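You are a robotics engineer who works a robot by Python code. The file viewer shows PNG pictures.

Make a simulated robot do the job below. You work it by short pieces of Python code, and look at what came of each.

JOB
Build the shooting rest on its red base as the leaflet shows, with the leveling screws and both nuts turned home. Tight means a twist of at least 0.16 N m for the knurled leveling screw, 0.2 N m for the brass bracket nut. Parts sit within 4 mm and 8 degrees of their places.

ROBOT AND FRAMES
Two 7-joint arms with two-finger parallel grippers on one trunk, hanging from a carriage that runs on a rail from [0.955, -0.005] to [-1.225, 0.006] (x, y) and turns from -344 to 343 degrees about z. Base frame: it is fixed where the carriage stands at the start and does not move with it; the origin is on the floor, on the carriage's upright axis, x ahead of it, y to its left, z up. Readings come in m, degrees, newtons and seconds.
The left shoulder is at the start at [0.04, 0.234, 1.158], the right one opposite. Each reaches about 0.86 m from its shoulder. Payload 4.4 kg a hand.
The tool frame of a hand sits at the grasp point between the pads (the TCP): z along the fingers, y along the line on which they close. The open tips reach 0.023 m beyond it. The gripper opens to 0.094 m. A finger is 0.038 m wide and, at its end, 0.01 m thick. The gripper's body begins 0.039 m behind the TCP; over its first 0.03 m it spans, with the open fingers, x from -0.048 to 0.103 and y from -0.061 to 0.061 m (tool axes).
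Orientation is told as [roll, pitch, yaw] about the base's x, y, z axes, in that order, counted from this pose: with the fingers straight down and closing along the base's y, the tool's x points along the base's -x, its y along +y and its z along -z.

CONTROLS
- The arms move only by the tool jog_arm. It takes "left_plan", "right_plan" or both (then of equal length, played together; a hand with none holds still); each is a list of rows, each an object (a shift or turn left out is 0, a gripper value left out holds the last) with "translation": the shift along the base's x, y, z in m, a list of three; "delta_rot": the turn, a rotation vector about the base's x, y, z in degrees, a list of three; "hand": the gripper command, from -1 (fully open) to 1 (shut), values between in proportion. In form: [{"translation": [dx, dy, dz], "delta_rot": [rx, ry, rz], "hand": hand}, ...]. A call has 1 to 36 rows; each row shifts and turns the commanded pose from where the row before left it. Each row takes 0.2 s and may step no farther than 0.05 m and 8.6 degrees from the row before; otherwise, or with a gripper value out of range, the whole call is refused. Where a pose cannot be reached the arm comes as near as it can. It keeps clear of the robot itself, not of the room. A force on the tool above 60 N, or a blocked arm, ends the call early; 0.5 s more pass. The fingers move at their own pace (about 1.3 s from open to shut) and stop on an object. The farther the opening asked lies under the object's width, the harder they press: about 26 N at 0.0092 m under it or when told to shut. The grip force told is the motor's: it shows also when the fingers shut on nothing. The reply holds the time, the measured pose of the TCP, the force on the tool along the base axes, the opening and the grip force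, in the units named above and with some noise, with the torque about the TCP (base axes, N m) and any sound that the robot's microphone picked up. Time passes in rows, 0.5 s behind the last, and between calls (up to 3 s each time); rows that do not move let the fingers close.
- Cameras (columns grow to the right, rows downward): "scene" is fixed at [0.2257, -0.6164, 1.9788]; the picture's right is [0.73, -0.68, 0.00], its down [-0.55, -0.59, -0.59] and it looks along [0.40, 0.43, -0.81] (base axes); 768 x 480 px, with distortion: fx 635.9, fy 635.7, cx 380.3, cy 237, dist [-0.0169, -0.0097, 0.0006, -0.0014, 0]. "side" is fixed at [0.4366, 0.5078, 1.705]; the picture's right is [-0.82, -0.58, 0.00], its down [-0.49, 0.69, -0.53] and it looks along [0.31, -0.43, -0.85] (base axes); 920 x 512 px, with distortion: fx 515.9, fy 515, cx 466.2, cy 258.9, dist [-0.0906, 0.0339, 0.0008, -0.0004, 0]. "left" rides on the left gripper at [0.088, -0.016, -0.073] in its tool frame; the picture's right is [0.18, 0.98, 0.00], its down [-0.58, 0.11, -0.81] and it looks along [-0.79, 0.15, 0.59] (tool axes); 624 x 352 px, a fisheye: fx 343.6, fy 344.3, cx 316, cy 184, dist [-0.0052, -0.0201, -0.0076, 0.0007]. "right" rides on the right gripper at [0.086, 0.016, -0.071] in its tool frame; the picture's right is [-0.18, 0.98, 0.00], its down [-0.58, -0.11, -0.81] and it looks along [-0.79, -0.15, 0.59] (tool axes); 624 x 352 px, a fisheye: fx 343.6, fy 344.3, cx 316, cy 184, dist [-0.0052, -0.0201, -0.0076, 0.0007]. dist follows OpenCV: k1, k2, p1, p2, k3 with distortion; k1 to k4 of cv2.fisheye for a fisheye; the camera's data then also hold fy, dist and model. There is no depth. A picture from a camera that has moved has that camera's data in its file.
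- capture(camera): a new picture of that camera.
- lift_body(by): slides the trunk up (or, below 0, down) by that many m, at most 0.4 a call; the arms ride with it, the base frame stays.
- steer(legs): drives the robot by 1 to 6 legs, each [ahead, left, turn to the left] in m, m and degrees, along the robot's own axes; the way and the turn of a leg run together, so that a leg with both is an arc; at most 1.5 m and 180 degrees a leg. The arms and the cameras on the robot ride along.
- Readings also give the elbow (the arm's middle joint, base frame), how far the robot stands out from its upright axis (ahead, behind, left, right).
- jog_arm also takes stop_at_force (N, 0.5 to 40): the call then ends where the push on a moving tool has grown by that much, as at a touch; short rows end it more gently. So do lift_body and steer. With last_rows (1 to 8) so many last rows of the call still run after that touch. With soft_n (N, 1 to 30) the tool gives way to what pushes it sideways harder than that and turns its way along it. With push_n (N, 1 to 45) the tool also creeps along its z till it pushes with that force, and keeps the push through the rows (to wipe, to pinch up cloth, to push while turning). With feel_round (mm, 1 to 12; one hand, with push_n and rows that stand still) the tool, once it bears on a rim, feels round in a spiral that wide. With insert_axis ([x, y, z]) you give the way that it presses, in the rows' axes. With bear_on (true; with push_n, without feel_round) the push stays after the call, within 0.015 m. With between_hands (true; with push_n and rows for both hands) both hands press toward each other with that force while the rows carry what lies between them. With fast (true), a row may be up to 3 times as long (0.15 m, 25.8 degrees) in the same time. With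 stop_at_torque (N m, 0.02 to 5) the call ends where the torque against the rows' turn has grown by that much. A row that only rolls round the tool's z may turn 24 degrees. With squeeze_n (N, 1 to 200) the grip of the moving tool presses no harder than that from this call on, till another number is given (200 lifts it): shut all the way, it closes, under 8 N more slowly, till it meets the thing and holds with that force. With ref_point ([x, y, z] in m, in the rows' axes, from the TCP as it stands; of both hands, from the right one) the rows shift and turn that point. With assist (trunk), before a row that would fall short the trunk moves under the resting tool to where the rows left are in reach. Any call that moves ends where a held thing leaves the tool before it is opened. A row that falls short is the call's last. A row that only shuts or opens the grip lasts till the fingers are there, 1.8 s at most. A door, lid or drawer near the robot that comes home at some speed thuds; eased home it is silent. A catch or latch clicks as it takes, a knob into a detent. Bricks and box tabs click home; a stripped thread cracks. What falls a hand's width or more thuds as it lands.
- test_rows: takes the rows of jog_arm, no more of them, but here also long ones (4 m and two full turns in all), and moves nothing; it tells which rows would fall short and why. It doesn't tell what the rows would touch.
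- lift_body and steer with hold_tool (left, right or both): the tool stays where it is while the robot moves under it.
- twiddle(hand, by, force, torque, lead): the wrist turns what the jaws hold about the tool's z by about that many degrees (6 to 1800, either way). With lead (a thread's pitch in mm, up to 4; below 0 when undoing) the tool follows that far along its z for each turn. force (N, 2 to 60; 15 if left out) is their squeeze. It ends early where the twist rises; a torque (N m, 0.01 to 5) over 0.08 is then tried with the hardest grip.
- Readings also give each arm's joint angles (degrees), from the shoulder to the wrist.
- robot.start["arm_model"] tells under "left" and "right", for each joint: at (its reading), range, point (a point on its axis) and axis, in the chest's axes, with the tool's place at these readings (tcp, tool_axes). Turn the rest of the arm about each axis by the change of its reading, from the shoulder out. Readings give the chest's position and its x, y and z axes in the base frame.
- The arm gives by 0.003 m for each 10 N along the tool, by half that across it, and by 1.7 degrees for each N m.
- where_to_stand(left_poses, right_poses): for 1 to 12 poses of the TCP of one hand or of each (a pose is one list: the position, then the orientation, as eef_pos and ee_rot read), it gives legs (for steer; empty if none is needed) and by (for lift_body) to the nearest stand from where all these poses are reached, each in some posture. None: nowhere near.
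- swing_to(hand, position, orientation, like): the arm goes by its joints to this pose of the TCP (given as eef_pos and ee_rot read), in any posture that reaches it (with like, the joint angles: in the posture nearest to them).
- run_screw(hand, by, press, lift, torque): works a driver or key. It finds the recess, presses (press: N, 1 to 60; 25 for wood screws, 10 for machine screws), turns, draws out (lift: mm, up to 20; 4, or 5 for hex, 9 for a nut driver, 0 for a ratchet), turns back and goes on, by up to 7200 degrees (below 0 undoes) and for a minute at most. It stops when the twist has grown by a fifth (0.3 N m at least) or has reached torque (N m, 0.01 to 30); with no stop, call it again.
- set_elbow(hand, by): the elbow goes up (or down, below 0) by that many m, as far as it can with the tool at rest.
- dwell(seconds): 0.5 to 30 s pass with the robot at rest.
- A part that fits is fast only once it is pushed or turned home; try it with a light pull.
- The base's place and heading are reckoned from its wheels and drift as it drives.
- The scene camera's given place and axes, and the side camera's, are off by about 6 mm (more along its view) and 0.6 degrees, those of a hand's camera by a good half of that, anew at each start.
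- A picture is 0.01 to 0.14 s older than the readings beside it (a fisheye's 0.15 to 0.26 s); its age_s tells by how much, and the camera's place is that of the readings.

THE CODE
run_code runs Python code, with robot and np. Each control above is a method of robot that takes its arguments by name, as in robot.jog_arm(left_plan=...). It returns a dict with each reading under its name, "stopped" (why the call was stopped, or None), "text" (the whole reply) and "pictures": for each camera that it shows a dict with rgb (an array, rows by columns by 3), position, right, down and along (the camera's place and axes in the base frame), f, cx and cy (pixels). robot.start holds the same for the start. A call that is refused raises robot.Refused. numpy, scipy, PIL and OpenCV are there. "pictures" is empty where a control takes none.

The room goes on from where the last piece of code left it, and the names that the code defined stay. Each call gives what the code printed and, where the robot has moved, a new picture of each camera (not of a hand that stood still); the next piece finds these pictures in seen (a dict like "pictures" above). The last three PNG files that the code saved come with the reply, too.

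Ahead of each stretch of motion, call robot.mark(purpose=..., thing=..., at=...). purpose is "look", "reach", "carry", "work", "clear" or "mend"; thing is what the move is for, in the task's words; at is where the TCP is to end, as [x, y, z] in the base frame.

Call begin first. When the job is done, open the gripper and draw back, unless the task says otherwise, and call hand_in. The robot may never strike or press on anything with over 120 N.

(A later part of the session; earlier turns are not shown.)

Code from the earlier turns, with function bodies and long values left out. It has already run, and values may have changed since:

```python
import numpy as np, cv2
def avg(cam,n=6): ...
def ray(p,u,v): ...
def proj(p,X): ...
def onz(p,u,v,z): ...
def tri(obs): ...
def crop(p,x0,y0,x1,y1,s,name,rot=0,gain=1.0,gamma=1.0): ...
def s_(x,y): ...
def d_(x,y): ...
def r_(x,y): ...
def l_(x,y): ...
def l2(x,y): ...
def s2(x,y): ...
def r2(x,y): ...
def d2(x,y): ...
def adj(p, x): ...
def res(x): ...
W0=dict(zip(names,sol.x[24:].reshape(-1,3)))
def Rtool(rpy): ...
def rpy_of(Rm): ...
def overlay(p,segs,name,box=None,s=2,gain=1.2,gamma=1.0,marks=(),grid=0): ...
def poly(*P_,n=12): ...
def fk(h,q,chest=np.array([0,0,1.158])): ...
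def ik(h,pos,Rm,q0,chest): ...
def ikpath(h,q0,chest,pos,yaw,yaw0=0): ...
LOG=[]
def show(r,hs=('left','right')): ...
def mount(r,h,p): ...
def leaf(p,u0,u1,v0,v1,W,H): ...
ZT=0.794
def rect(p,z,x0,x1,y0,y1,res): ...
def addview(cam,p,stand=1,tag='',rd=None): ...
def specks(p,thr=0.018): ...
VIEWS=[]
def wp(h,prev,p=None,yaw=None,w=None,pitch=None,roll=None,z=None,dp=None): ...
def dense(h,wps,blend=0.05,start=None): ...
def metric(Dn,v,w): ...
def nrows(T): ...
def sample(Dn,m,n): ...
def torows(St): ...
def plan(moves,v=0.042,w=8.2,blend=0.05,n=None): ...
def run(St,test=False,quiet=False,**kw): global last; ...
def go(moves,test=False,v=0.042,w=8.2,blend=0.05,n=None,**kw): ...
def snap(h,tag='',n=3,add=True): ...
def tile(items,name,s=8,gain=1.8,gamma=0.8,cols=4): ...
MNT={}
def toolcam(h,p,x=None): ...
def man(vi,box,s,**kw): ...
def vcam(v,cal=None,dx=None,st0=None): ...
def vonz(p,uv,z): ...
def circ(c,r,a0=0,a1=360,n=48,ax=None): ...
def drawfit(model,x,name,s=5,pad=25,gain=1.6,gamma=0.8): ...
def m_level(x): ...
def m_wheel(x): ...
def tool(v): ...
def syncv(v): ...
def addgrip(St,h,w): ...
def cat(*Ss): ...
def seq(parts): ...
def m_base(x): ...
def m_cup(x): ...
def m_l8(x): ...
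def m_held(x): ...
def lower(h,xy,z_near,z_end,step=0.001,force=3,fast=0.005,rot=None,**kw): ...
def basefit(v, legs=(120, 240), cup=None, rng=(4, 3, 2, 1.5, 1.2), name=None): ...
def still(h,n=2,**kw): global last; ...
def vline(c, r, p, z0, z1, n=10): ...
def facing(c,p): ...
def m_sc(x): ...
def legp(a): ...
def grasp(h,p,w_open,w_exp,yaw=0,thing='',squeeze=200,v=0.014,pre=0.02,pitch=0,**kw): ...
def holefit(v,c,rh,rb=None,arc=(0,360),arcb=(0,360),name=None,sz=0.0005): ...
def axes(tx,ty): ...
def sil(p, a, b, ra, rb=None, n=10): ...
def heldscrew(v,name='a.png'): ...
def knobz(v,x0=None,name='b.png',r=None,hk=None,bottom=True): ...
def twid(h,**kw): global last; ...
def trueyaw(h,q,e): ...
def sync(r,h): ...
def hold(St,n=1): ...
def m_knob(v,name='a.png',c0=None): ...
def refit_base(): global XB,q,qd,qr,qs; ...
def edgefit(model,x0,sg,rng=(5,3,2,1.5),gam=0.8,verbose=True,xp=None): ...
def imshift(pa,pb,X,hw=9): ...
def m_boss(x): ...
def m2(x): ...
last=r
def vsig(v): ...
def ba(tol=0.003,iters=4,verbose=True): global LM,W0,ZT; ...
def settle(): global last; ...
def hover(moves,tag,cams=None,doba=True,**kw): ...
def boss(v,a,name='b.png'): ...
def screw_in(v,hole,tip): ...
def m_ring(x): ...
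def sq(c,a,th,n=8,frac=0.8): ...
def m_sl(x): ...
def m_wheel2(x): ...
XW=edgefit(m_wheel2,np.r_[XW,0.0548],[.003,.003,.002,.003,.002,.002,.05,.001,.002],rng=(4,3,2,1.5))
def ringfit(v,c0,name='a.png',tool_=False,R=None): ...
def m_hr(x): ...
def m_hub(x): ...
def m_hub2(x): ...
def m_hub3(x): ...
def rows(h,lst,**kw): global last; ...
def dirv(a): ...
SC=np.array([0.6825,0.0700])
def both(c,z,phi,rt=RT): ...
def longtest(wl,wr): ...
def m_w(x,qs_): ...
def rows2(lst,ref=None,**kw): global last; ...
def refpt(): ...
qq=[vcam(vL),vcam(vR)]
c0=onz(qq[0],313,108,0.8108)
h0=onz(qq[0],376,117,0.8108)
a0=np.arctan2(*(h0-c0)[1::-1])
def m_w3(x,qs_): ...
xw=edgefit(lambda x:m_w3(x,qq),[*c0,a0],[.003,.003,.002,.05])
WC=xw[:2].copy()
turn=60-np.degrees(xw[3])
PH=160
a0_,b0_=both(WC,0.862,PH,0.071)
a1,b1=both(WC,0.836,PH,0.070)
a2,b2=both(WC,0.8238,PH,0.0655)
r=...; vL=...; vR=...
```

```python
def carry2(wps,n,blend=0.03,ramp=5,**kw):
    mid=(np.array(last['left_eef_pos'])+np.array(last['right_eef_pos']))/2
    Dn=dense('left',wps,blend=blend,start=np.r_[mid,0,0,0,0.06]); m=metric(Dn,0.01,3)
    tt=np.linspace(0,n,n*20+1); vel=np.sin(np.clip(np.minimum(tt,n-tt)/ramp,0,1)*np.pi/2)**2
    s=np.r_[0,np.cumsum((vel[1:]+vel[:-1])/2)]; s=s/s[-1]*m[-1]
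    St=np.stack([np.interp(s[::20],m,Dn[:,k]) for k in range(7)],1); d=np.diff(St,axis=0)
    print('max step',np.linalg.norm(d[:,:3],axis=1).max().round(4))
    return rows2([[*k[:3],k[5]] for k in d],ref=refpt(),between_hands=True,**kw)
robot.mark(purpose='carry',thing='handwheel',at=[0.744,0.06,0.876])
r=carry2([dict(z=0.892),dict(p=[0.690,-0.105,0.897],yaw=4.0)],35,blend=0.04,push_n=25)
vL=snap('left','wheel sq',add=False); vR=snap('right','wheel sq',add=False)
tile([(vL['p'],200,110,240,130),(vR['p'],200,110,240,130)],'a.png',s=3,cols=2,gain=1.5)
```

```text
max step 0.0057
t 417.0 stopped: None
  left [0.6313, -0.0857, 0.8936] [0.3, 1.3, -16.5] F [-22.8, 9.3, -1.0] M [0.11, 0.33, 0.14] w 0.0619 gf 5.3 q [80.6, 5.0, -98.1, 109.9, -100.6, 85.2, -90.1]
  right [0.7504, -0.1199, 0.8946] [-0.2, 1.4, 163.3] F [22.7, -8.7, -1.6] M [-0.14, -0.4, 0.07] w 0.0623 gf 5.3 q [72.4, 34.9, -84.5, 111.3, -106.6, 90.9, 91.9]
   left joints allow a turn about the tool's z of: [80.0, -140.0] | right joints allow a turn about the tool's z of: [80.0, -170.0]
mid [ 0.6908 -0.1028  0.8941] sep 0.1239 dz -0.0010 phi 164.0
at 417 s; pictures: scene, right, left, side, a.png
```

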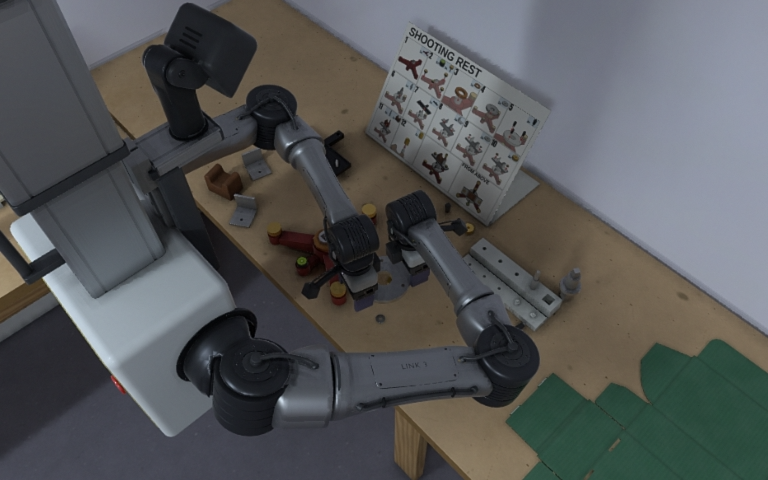

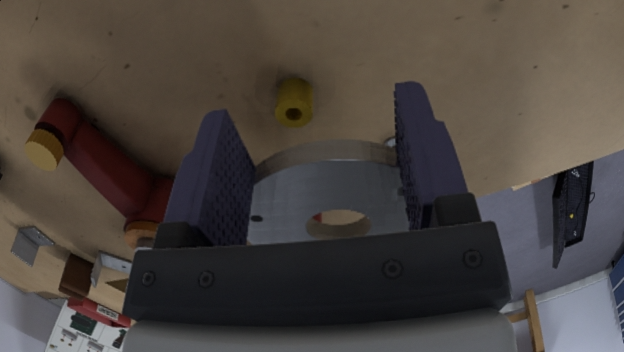

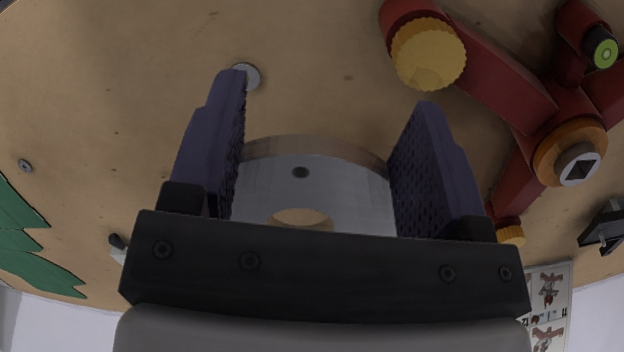

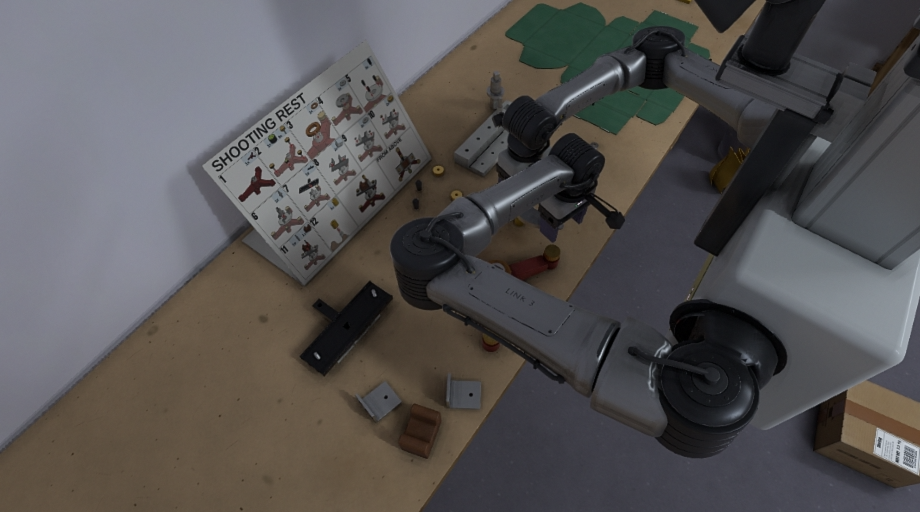

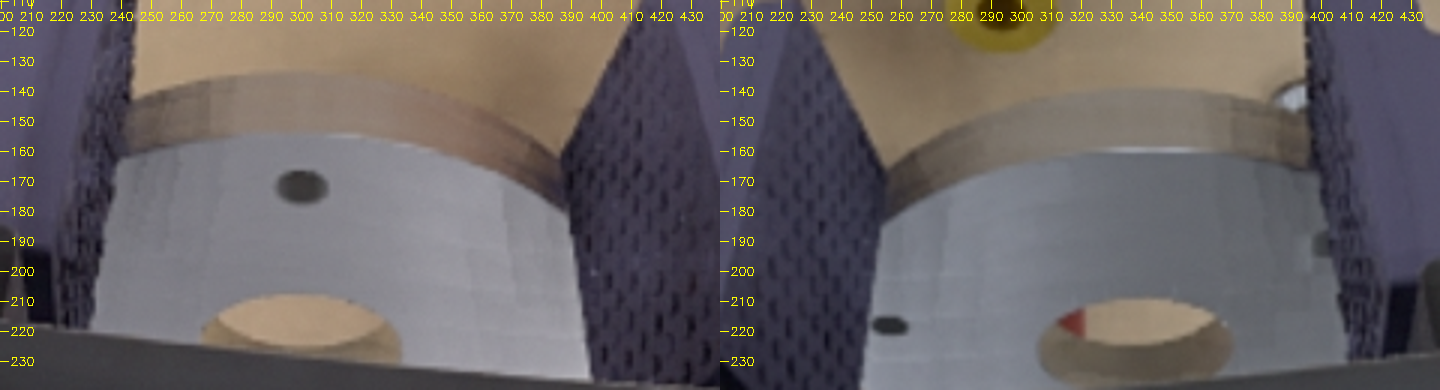

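```python
r=carry2([dict(p=[0.686,-0.02,0.899],yaw=3.2),dict(p=[0.6825,0.0692,0.895],yaw=6.6)],36,blend=0.04,ramp=4,push_n=25)
settle(); show(last)
vL=snap('left','wheel over'); vR=snap('right','wheel over'); ba(0.003,iters=2,verbose=False); ba(0.002,iters=3,verbose=2)
tile([(vL['p'],220,100,200,140),(vR['p'],220,100,200,140)],'a.png',s=4,cols=2,gain=1.7)
```

```text
max step 0.0054
t 424.4 stopped: None
  left [0.6226, 0.0812, 0.8947] [0.1, 1.6, -9.9] F [-25.0, 3.9, -0.4] M [0.11, 0.33, 0.03] w 0.0617 gf 5.9 q [81.3, 32.0, -100.3, 131.0, -103.9, 83.8, -89.2]
  right [0.7439, 0.0592, 0.8951] [0.0, 1.5, 170.0] F [25.3, -4.3, -1.3] M [-0.07, -0.4, -0.04] w 0.0624 gf 5.6 q [73.3, 8.3, -86.1, 95.2, -107.9, 93.0, 95.5]
   left joints allow a turn about the tool's z of: [80.0, -140.0] | right joints allow a turn about the tool's z of: [80.0, -170.0]
mid [0.6832 0.0702 0.8949] sep 0.1233 dz -0.0004 phi 169.7
t 424.9 stopped: None
  left [0.6227, 0.081, 0.8947] [0.1, 1.6, -9.9] F [-24.8, 4.7, -1.9] M [0.09, 0.32, 0.07] w 0.0617 gf 5.6 q [81.3, 32.0, -100.3, 131.0, -103.8, 83.8, -89.3]
  right [0.7441, 0.059, 0.8951] [0.0, 1.5, 169.9] F [24.1, -4.9, -2.6] M [-0.14, -0.39, -0.05] w 0.0624 gf 5.3 q [73.3, 8.4, -86.0, 95.2, -107.9, 93.0, 95.5]
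left [-3.02  0.21 -3.88  0.11 -0.11 -0.47] +- [0.15 0.18 0.25]; right [  0.84  -2.65 -10.1    0.01  -0.32  -0.06] +- [0.12 0.16 0.24]; zt 0.7992 +-0.0002 fa 0.0184 fy 0.0008
30 left wheel over 17 med 0.18 [ 0.51 -0.39  0.29  0.04  0.06 -0.01]
31 right wheel over 18 med 0.18 [-0.04 -0.41  0.5  -0.04 -0.01 -0.02]
at 425 s; pictures: scene, right, left, side, a.png
```

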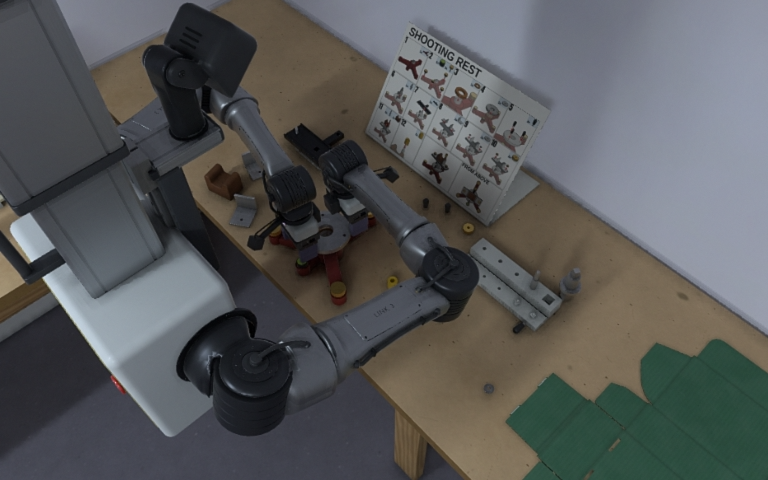

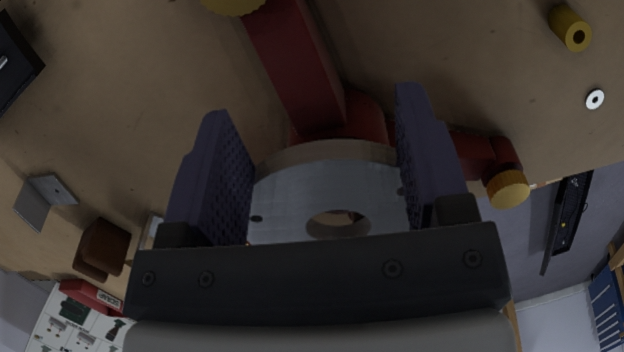

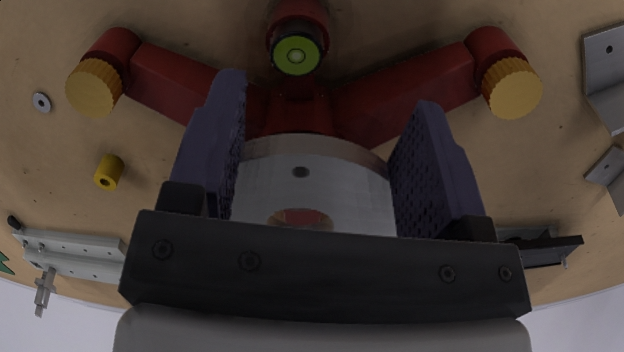

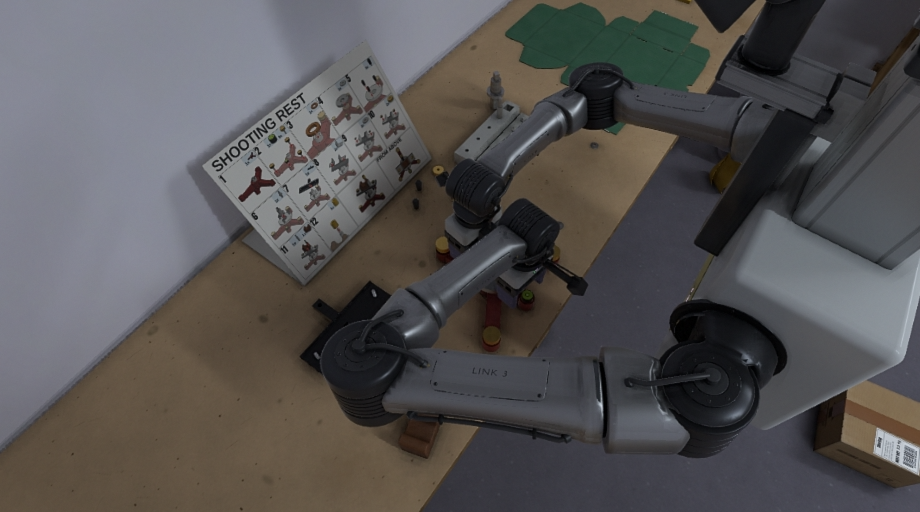

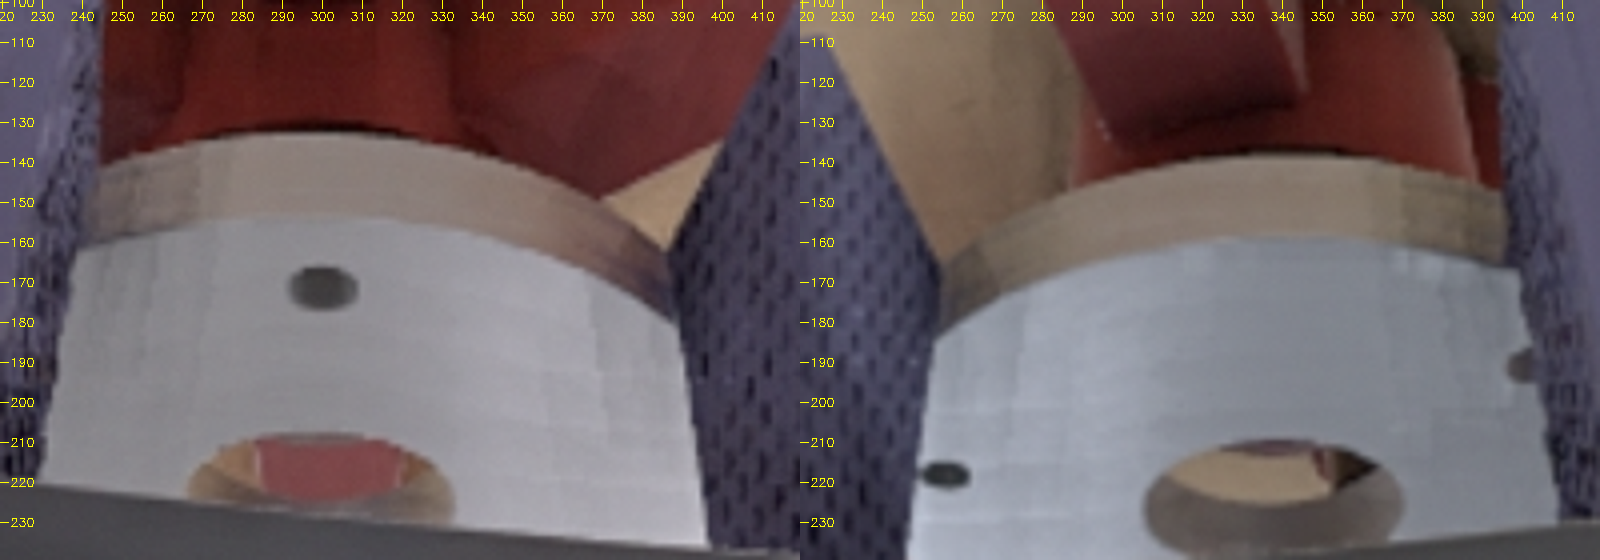

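```python
HW=0.0116
def wheel_vs_sleeve(vL,vR,name='a.png',arc=22,s0=None):
    qq=[vcam(vL),vcam(vR)]; mid=(tool(vL)[0]+tool(vR)[0])/2
    def mw(x):
        Ax=axes(x[3],x[4]); c=x[:3]; u=Ax[:,2]; o=[]
        for q_ in qq:
            f_=facing(c,q_)
            o+=[(q_,circ(c+u*HW,XW[3],f_-24,f_+24,n=40,ax=Ax)),(q_,circ(c,XW[3],f_-24,f_+24,n=40,ax=Ax)),(q_,circ(c+u*HW,XW[4],f_-85,f_+85,n=40,ax=Ax)),(q_,circ(c,XW[4],f_+135,f_+225,n=24,ax=Ax))]
        return o
    xw=edgefit(mw,[mid[0],mid[1],mid[2]-0.0255,0,0],[.002,.002,.002,.02,.02],rng=(4,2,1.5))
    def ms(x): return [(q_,circ(x[:3],0.0165,facing(x,q_)+180-arc,facing(x,q_)+180+arc,n=20)) for q_ in qq]
    xs_=edgefit(ms,s0 if s0 is not None else [0.6824,0.0699,0.862],[.001,.001,.001],rng=(1.5,1.2))
    drawfit(lambda x:[m for m in mw(xw) if len(m[1])!=40 or np.linalg.norm(m[1][0]-xw[:3])<0.03]+ms(xs_),xw,name,s=7,pad=12,gain=1.8)
    print('wheel - sleeve',((xw[:3]-xs_)*1e3).round(2),'tilt',np.degrees(xw[3:]).round(2),'wheel-mid',((xw[:3]-mid)*1e3).round(1)); return xw,xs_
xw,xs_=wheel_vs_sleeve(vL,vR)
```

```text
fit [ 0.6831  0.071   0.87   -0.0033 -0.0028] +- [0.08 0.09 0.03 2.6  1.59] medres 0.34 n 288
fit [0.6821 0.0699 0.8619] +- [0.25 0.69 0.15] medres 0.15 n 36
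wheel - sleeve [1.02 1.02 8.08] tilt [-0.19 -0.16] wheel-mid [  0.8   0.3 -25.1]
at 425 s; pictures: a.png
```

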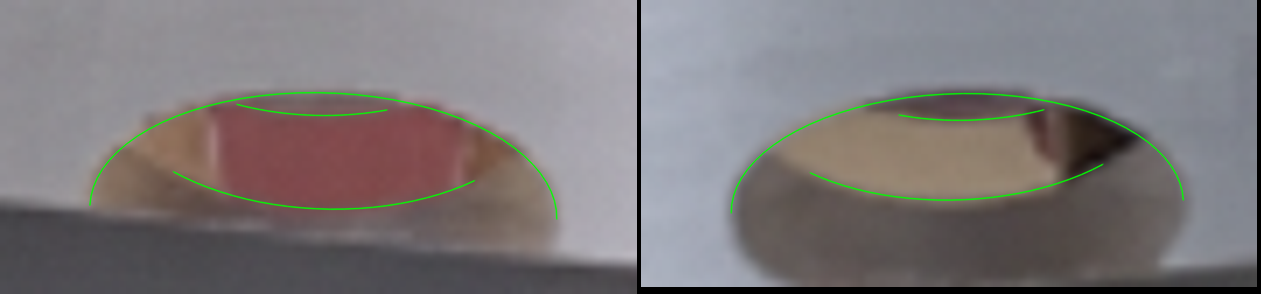

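```python
r=rows2([[-0.0004,-0.0004,-0.0008],[-0.0004,-0.0004,-0.0015],[-0.0002,-0.0002,-0.002],[0,0,-0.0015],[0,0,-0.001]],ref=refpt(),push_n=22,between_hands=True)
settle(); vL=snap('left','wheel over2'); vR=snap('right','wheel over2'); ba(0.003,iters=2,verbose=False); ba(0.002,iters=3,verbose=2)
tile([(vL['p'],255,195,90,45),(vR['p'],295,195,90,45)],'b.png',s=8,cols=2,gain=1.8)
xw,xs2=wheel_vs_sleeve(vL,vR,arc=40,s0=xs_)
```

```text
t 426.3 stopped: None
  left [0.6226, 0.08, 0.8885] [0.1, 1.5, -9.9] F [-23.4, 4.5, -0.6] M [0.11, 0.27, 0.06] w 0.0617 gf 5.9 q [80.6, 31.8, -100.8, 130.8, -105.0, 83.6, -89.0]
  right [0.7434, 0.0589, 0.8894] [0.0, 1.3, 169.9] F [23.3, -4.3, -1.7] M [-0.08, -0.35, -0.05] w 0.0624 gf 5.8 q [72.8, 8.5, -86.4, 95.2, -108.4, 92.6, 95.5]
   left joints allow a turn about the tool's z of: [90.0, -140.0] | right joints allow a turn about the tool's z of: [90.0, -170.0]
mid [0.683  0.0694 0.8889] sep 0.1226 dz -0.0009 phi 170.1
left [-3.04  0.23 -3.81  0.12 -0.1  -0.47] +- [0.15 0.18 0.24]; right [  0.85  -2.66 -10.07   0.    -0.32  -0.07] +- [0.12 0.15 0.23]; zt 0.7992 +-0.0002 fa 0.0184 fy 0.0008
32 left wheel over2 18 med 0.20 [ 0.13 -0.58  0.62  0.06  0.09  0.03]
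33 right wheel over2 18 med 0.19 [-0.08 -0.27  0.33 -0.02 -0.05 -0.07]
fit [ 0.6821  0.0702  0.8638 -0.0059 -0.006 ] +- [0.07 0.09 0.03 2.59 1.41] medres 0.31 n 288
fit [0.682  0.0695 0.862 ] +- [0.19 0.29 0.1 ] medres 0.21 n 40
wheel - sleeve [0.09 0.68 1.85] tilt [-0.34 -0.35] wheel-mid [  0.9   0.1 -25.1]
at 427 s; pictures: scene, right, left, side, b.png, a.png
```

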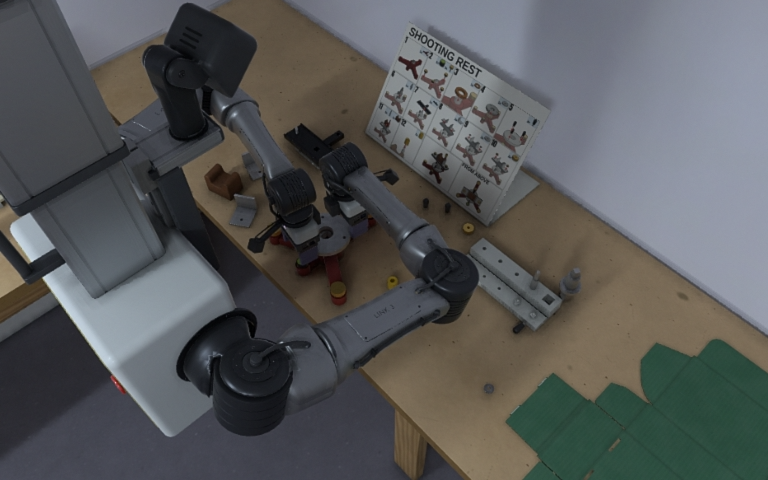

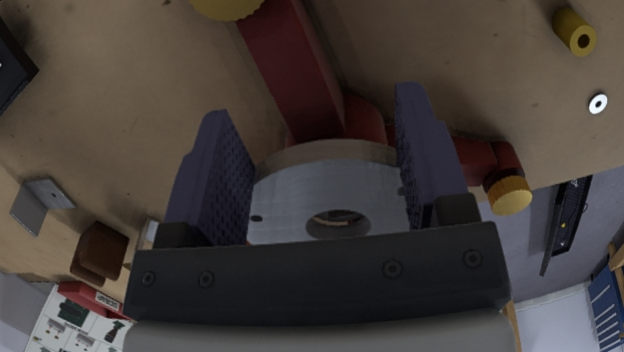

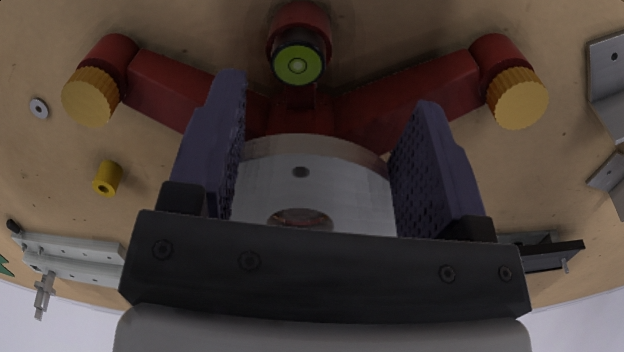

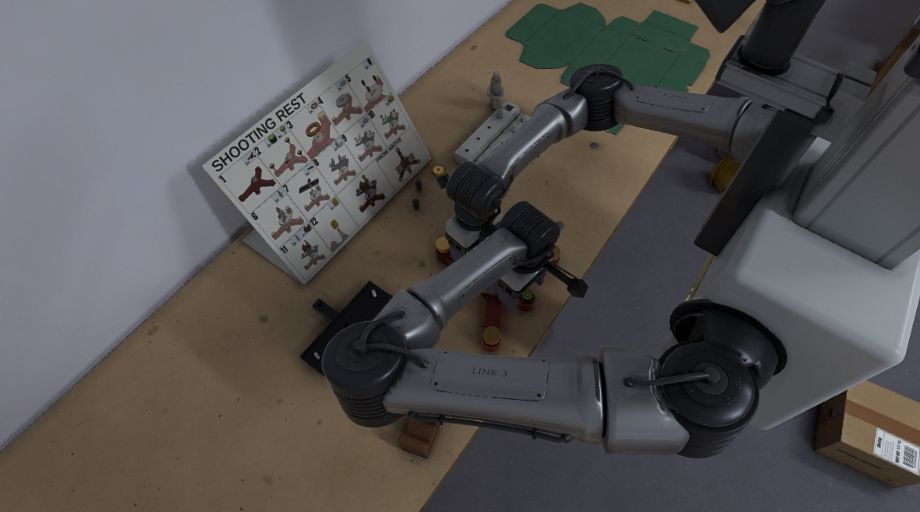

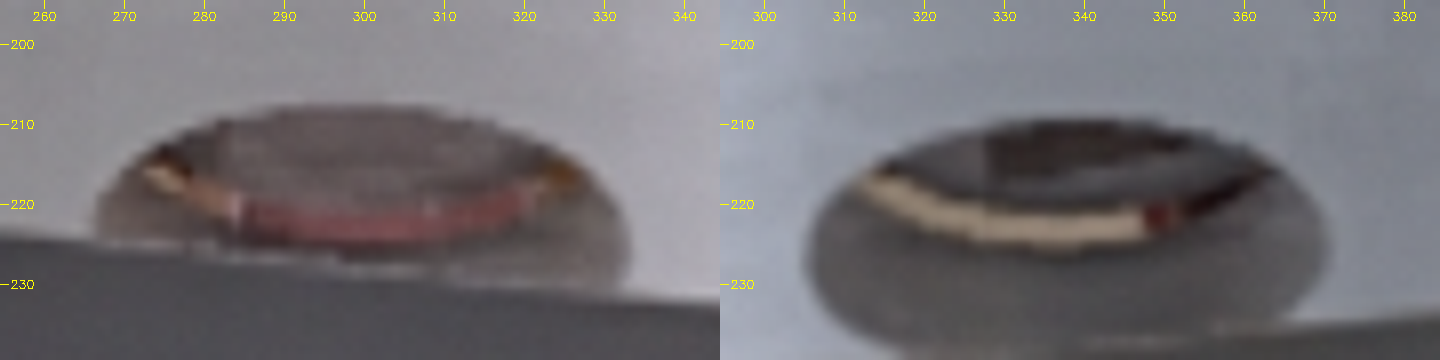

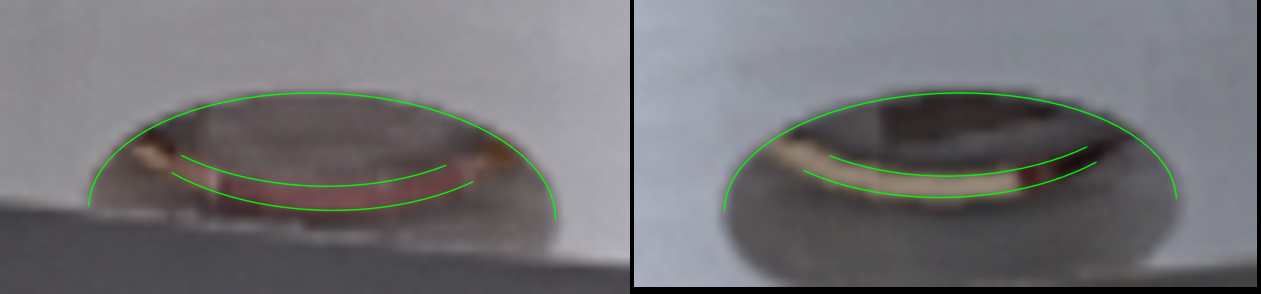

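```python
lst=[[0,-0.0004,-0.0005],[0,-0.0002,-0.0007]]+[[0,0,-0.0008]]*5
r=rows2(lst+[[0,0,0]]*2,ref=refpt(),push_n=22,between_hands=True)
vL=snap('left','w',add=False); vR=snap('right','w',add=False)
tile([(vL['p'],255,195,90,45),(vR['p'],295,195,90,45)],'b.png',s=8,cols=2,gain=1.8)
```

```text
t 428.7 stopped: None
  left [0.6211, 0.0793, 0.8815] [0.1, 1.4, -9.9] F [-21.3, 5.2, -1.1] M [0.1, 0.27, 0.16] w 0.0617 gf 5.8 q [80.0, 31.7, -101.3, 130.5, -105.9, 83.3, -89.0]
  right [0.7436, 0.0575, 0.8854] [0.0, 1.6, 169.9] F [21.1, -4.0, -1.9] M [-0.12, -0.4, -0.09] w 0.0624 gf 5.4 q [72.4, 8.5, -86.8, 95.0, -108.8, 92.1, 95.4]
   left joints allow a turn about the tool's z of: [90.0, -140.0] | right joints allow a turn about the tool's z of: [90.0, -170.0]
mid [0.6824 0.0684 0.8834] sep 0.1244 dz -0.0039 phi 169.9
at 429 s; pictures: scene, right, left, side, b.png
```

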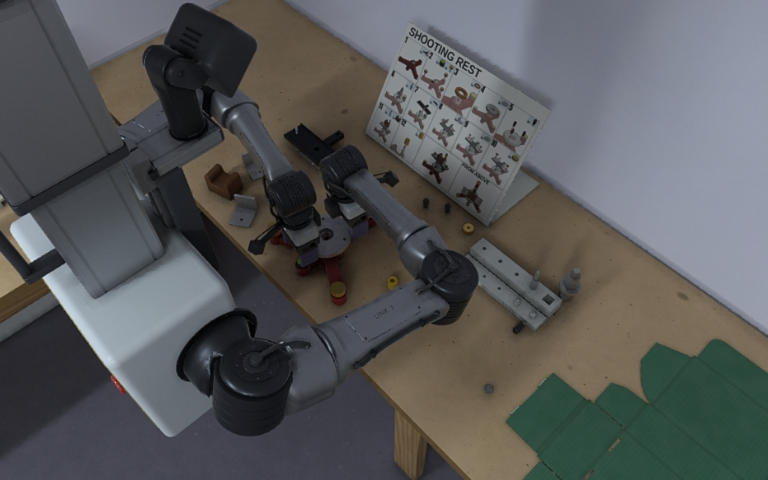

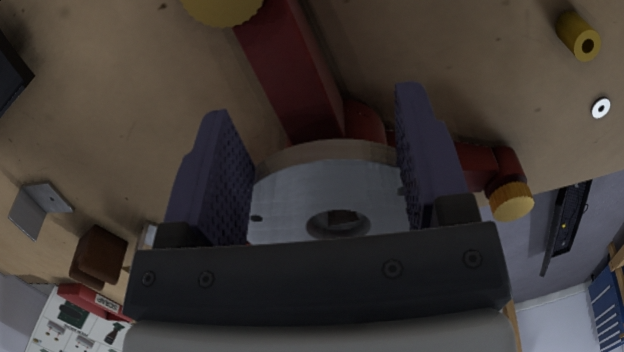

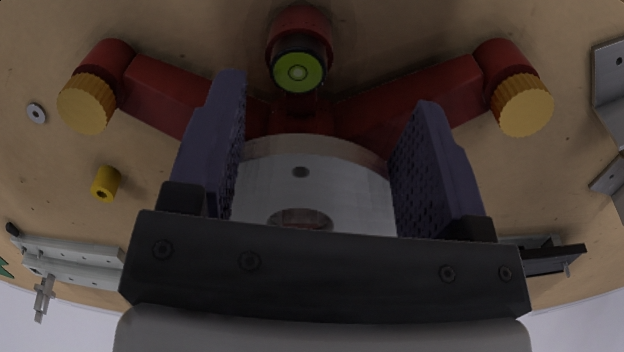

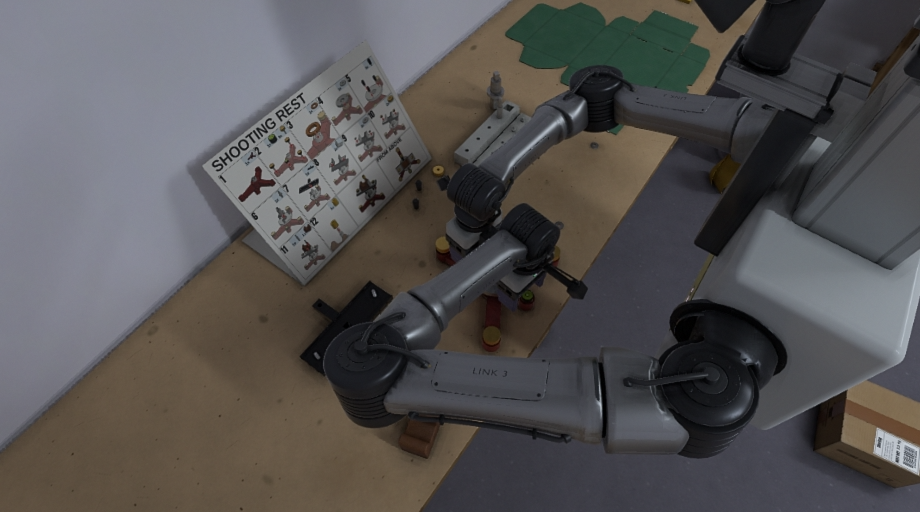

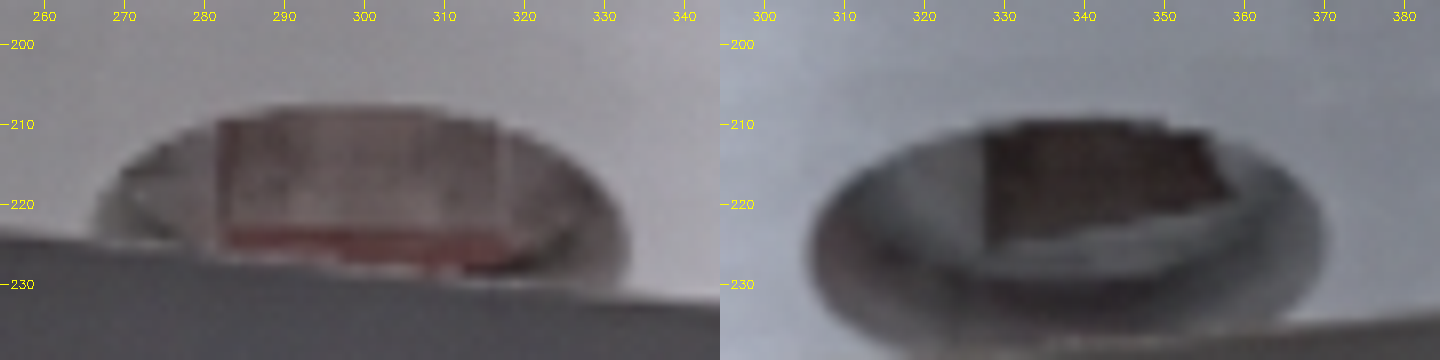

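```python
r=rows2([[0,0,-0.001]]*7+[[0,0,0]]*2,ref=refpt(),push_n=18,between_hands=True)
vL=snap('left','w',add=False); vR=snap('right','w',add=False)
tile([(vL['p'],220,100,200,140),(vR['p'],220,100,200,140)],'a.png',s=3.5,cols=2,gain=1.7)
```

```text
t 430.7 stopped: None
  left [0.6219, 0.0791, 0.878] [0.2, 1.1, -9.6] F [-17.6, 5.3, 6.2] M [0.04, 0.16, 0.24] w 0.0618 gf 6.2 q [79.5, 31.5, -101.6, 130.3, -106.9, 83.2, -88.7]
  right [0.7429, 0.0579, 0.8787] [-0.2, 1.0, 170.1] F [14.8, -4.9, 3.3] M [-0.08, -0.19, 0.06] w 0.0625 gf 5.8 q [71.9, 8.5, -87.0, 94.4, -108.9, 91.5, 94.6]
   left joints allow a turn about the tool's z of: [90.0, -150.0] | right joints allow a turn about the tool's z of: [90.0, -170.0]
mid [0.6824 0.0685 0.8784] sep 0.1228 dz -0.0007 phi 170.1
at 431 s; pictures: scene, right, left, side, a.png
```

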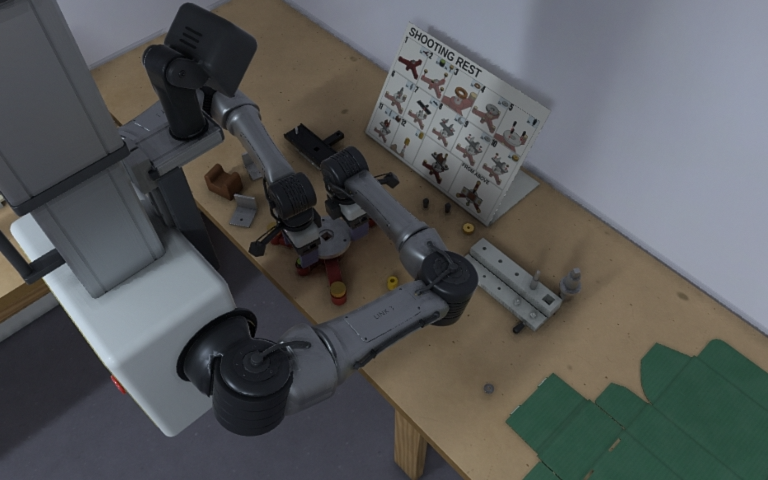

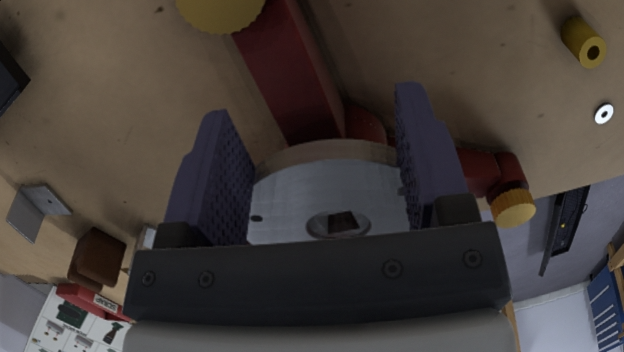

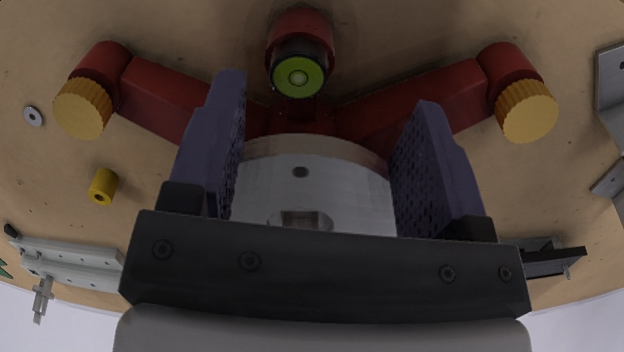

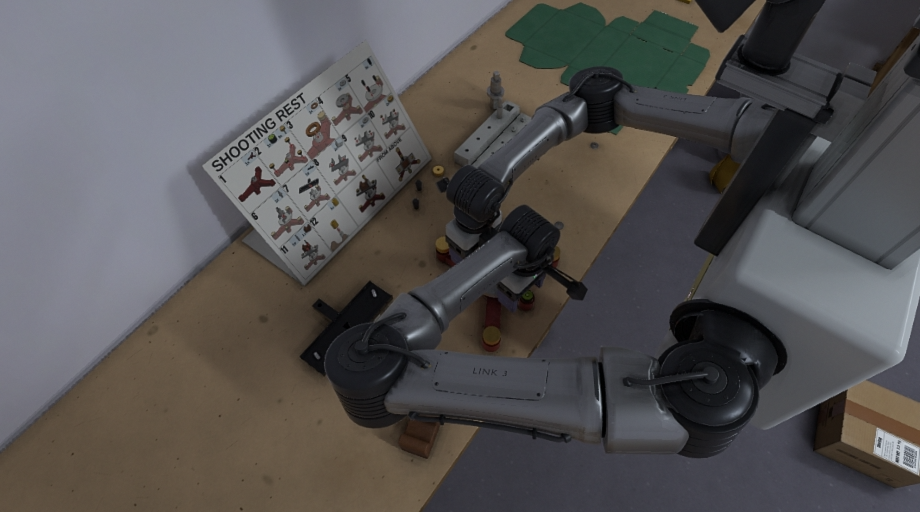

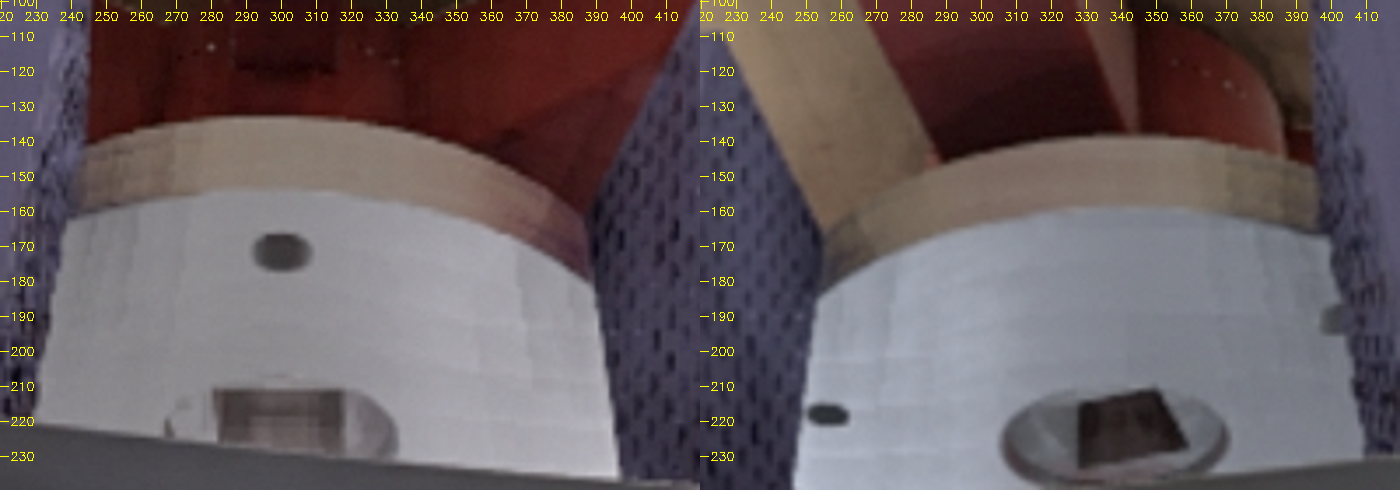

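```python
for i,v_ in enumerate(VIEWS):
    if v_['cam'] in MNT:
        q_=vcam(v_); o=[]
        for X in ([0.845,-0.35,0.806],[0.965,-0.02,0.815]):
            uv=proj(q_,X); d=np.linalg.norm(X-q_['position'])
            o.append((uv.round().astype(int).tolist(),round(d,2)) if 0<uv[0]<624 and 0<uv[1]<235 and d<0.36 else None)
        if any(o): print(i,v_['cam'],v_['tag'],o)
tile([(VIEWS[27]['p'],80,0,110,70),(VIEWS[18]['p'],30,25,110,70),(VIEWS[22]['p'],0,45,110,90-20),(VIEWS[22]['p'],0,70,110,70),(VIEWS[10]['p'],470,185,110,70),(VIEWS[7]['p'],160,0,110,70)],'a.png',s=5,cols=3,gain=2,gamma=0.7)
```

```text
8 right hover level [([407, 225], np.float64(0.3)), None]
10 right hover screwA [([172, 192], np.float64(0.31)), None]
14 right hover screwB [([271, 214], np.float64(0.32)), None]
18 right hover screwC [([72, 65], np.float64(0.25)), None]
19 right screw over legF [None, ([355, 219], np.float64(0.32))]
22 left ring/wheel hover [None, ([50, 115], np.float64(0.24))]
27 right wheel both [([122, 2], np.float64(0.15)), None]
at 431 s; pictures: a.png
```

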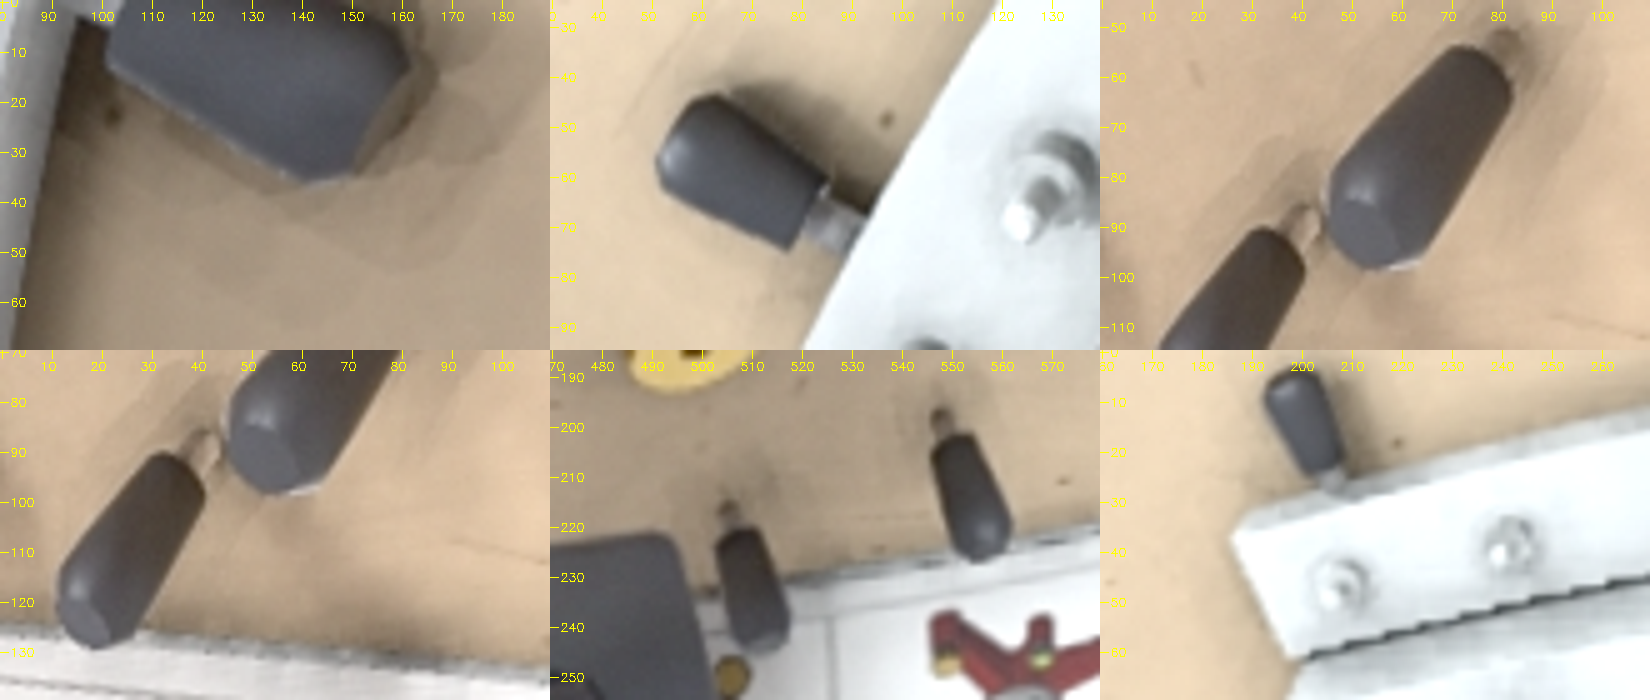

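```python
q22,q10,q18,q7,q27=[vcam(VIEWS[i]) for i in (22,10,18,7,27)]
tA,e=tri([(q22,52.5,91),(q10,556,224)]); tB,e2=tri([(q22,17,124),(q10,512,242)]); print(tA,e,tB,e2)
print(onz(q22,80,53,ZT),onz(q10,547,198,ZT),onz(q22,41,88,ZT),onz(q10,505.5,216.5,ZT))
def frame(u):
    u=np.array(u)/np.linalg.norm(u); a=np.cross(u,[0,1,0]) if abs(u[1])<0.9 else np.cross(u,[1,0,0]); a/=np.linalg.norm(a); return np.stack([a,np.cross(u,a),u],1)
def arcto(p,c,u,r,half,back=False,n=14):
    d=p['position']-c; d=d-u*(d@u); d/=np.linalg.norm(d); w=np.cross(u,d); a=np.radians(np.linspace(-half,half,n))+(np.pi if back else 0)
    return (p,c+r*(np.cos(a)[:,None]*d+np.sin(a)[:,None]*w))
def handle_curves(p,b,u,H,peg=True,ends=True):
    # b: peg's end, u: axis toward the head; H=(Lp,r1,L2,r2,L3,r3)
    Lp,r1,L2,r2,L3,r3=H; b=np.array(b); u=np.array(u)/np.linalg.norm(u); f=lambda s:b+u*s
    o=sil(p,f(Lp+0.002),f(L2-0.001),r1+(r2-r1)*0.002/(L2-Lp),r2-(r2-r1)*0.001/(L2-Lp),n=14)
    side=(p['position']-f(Lp))@u>0
    if ends:
        o.append(arcto(p,f(Lp),u,r1,65,back=not side) if side else arcto(p,f(Lp),u,r1,65))
        o.append(arcto(p,f(L3),u,r3,50,back=True) if (p['position']-f(L3))@u>0 else arcto(p,f(L3),u,r3,50))
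    return o
def m_h(x):
    o=[]
    for c in (x[0:2],x[2:4]):
        for p_ in (q22,q10): o+=handle_curves(p_,[*c,ZT],[0,0,1],x[4:10])
    return o
hh=np.mean([tA[2],tB[2]])-ZT
XHD=edgefit(m_h,[*tA[:2],*tB[:2],0.009,0.0055,hh-0.004,0.0075,hh,0.005],[.003]*4+[.003,.001,.002,.001,.002,.001],rng=(3,2,1.5,1.2)); drawfit(m_h,XHD,'a.png',s=7,pad=10,gain=2)
HP=XHD[4:10].copy()
hd,e=tri([(q18,56,49),(q7,197.5,5.5)]); sh_,e2=tri([(q18,81,67.5),(q7,204,24)]); print(hd,e,sh_,e2)
def lyu(x): return np.array([np.cos(x[3])*np.cos(x[4]),np.sin(x[3])*np.cos(x[4]),np.sin(x[4])])
def m_ly(x):
    u=lyu(x); b=x[:3]-u*HP[0]; o=[]
    for p_ in (q18,q7,q27): o+=handle_curves(p_,b,u,HP)
    return o
XLY=edgefit(m_ly,[sh_[0],sh_[1],ZT+0.0055,np.arctan2(*(hd-sh_)[1::-1]),0.09],[.003,.003,.002,.2,.1],rng=(5,3,2,1.5)); drawfit(m_ly,XLY,'b.png',s=6,pad=12,gain=2); print(np.degrees(XLY[3:]))
```

```text
[0.92976955 0.00741354 0.83156857] [array([ 0.1, -0.2]), array([-0. ,  0.1])] [ 0.95650165 -0.03674812  0.8313432 ] [array([ 0.3, -0.7]), array([-0.1,  0.4])]
[0.92877815 0.0073464  0.79921558] [0.93132603 0.00881318 0.79921558] [ 0.95586955 -0.03610982  0.79921558] [ 0.95834652 -0.03488716  0.79921558]
fit [ 0.9289  0.0082  0.9556 -0.0363  0.009   0.0058  0.0283  0.0074  0.0338  0.0049] +- [0.1  0.11 0.13 0.14 0.18 0.12 1.97 0.19 0.39 0.57] medres 0.16 n 223
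[ 0.82824392 -0.3462888   0.80648342] [array([0. , 0.9]), array([ 0.2, -0.5])] [ 0.8527285  -0.34725556  0.80713605] [array([0.1, 1.6]), array([ 0.4, -0.9])]
fit [ 0.8519 -0.3478  0.805   3.1204  0.0967] +- [ 0.09  0.18  0.19 13.6  14.53] medres 0.18 n 143
[178.78508979   5.54313181]
at 431 s; pictures: a.png, b.png
```

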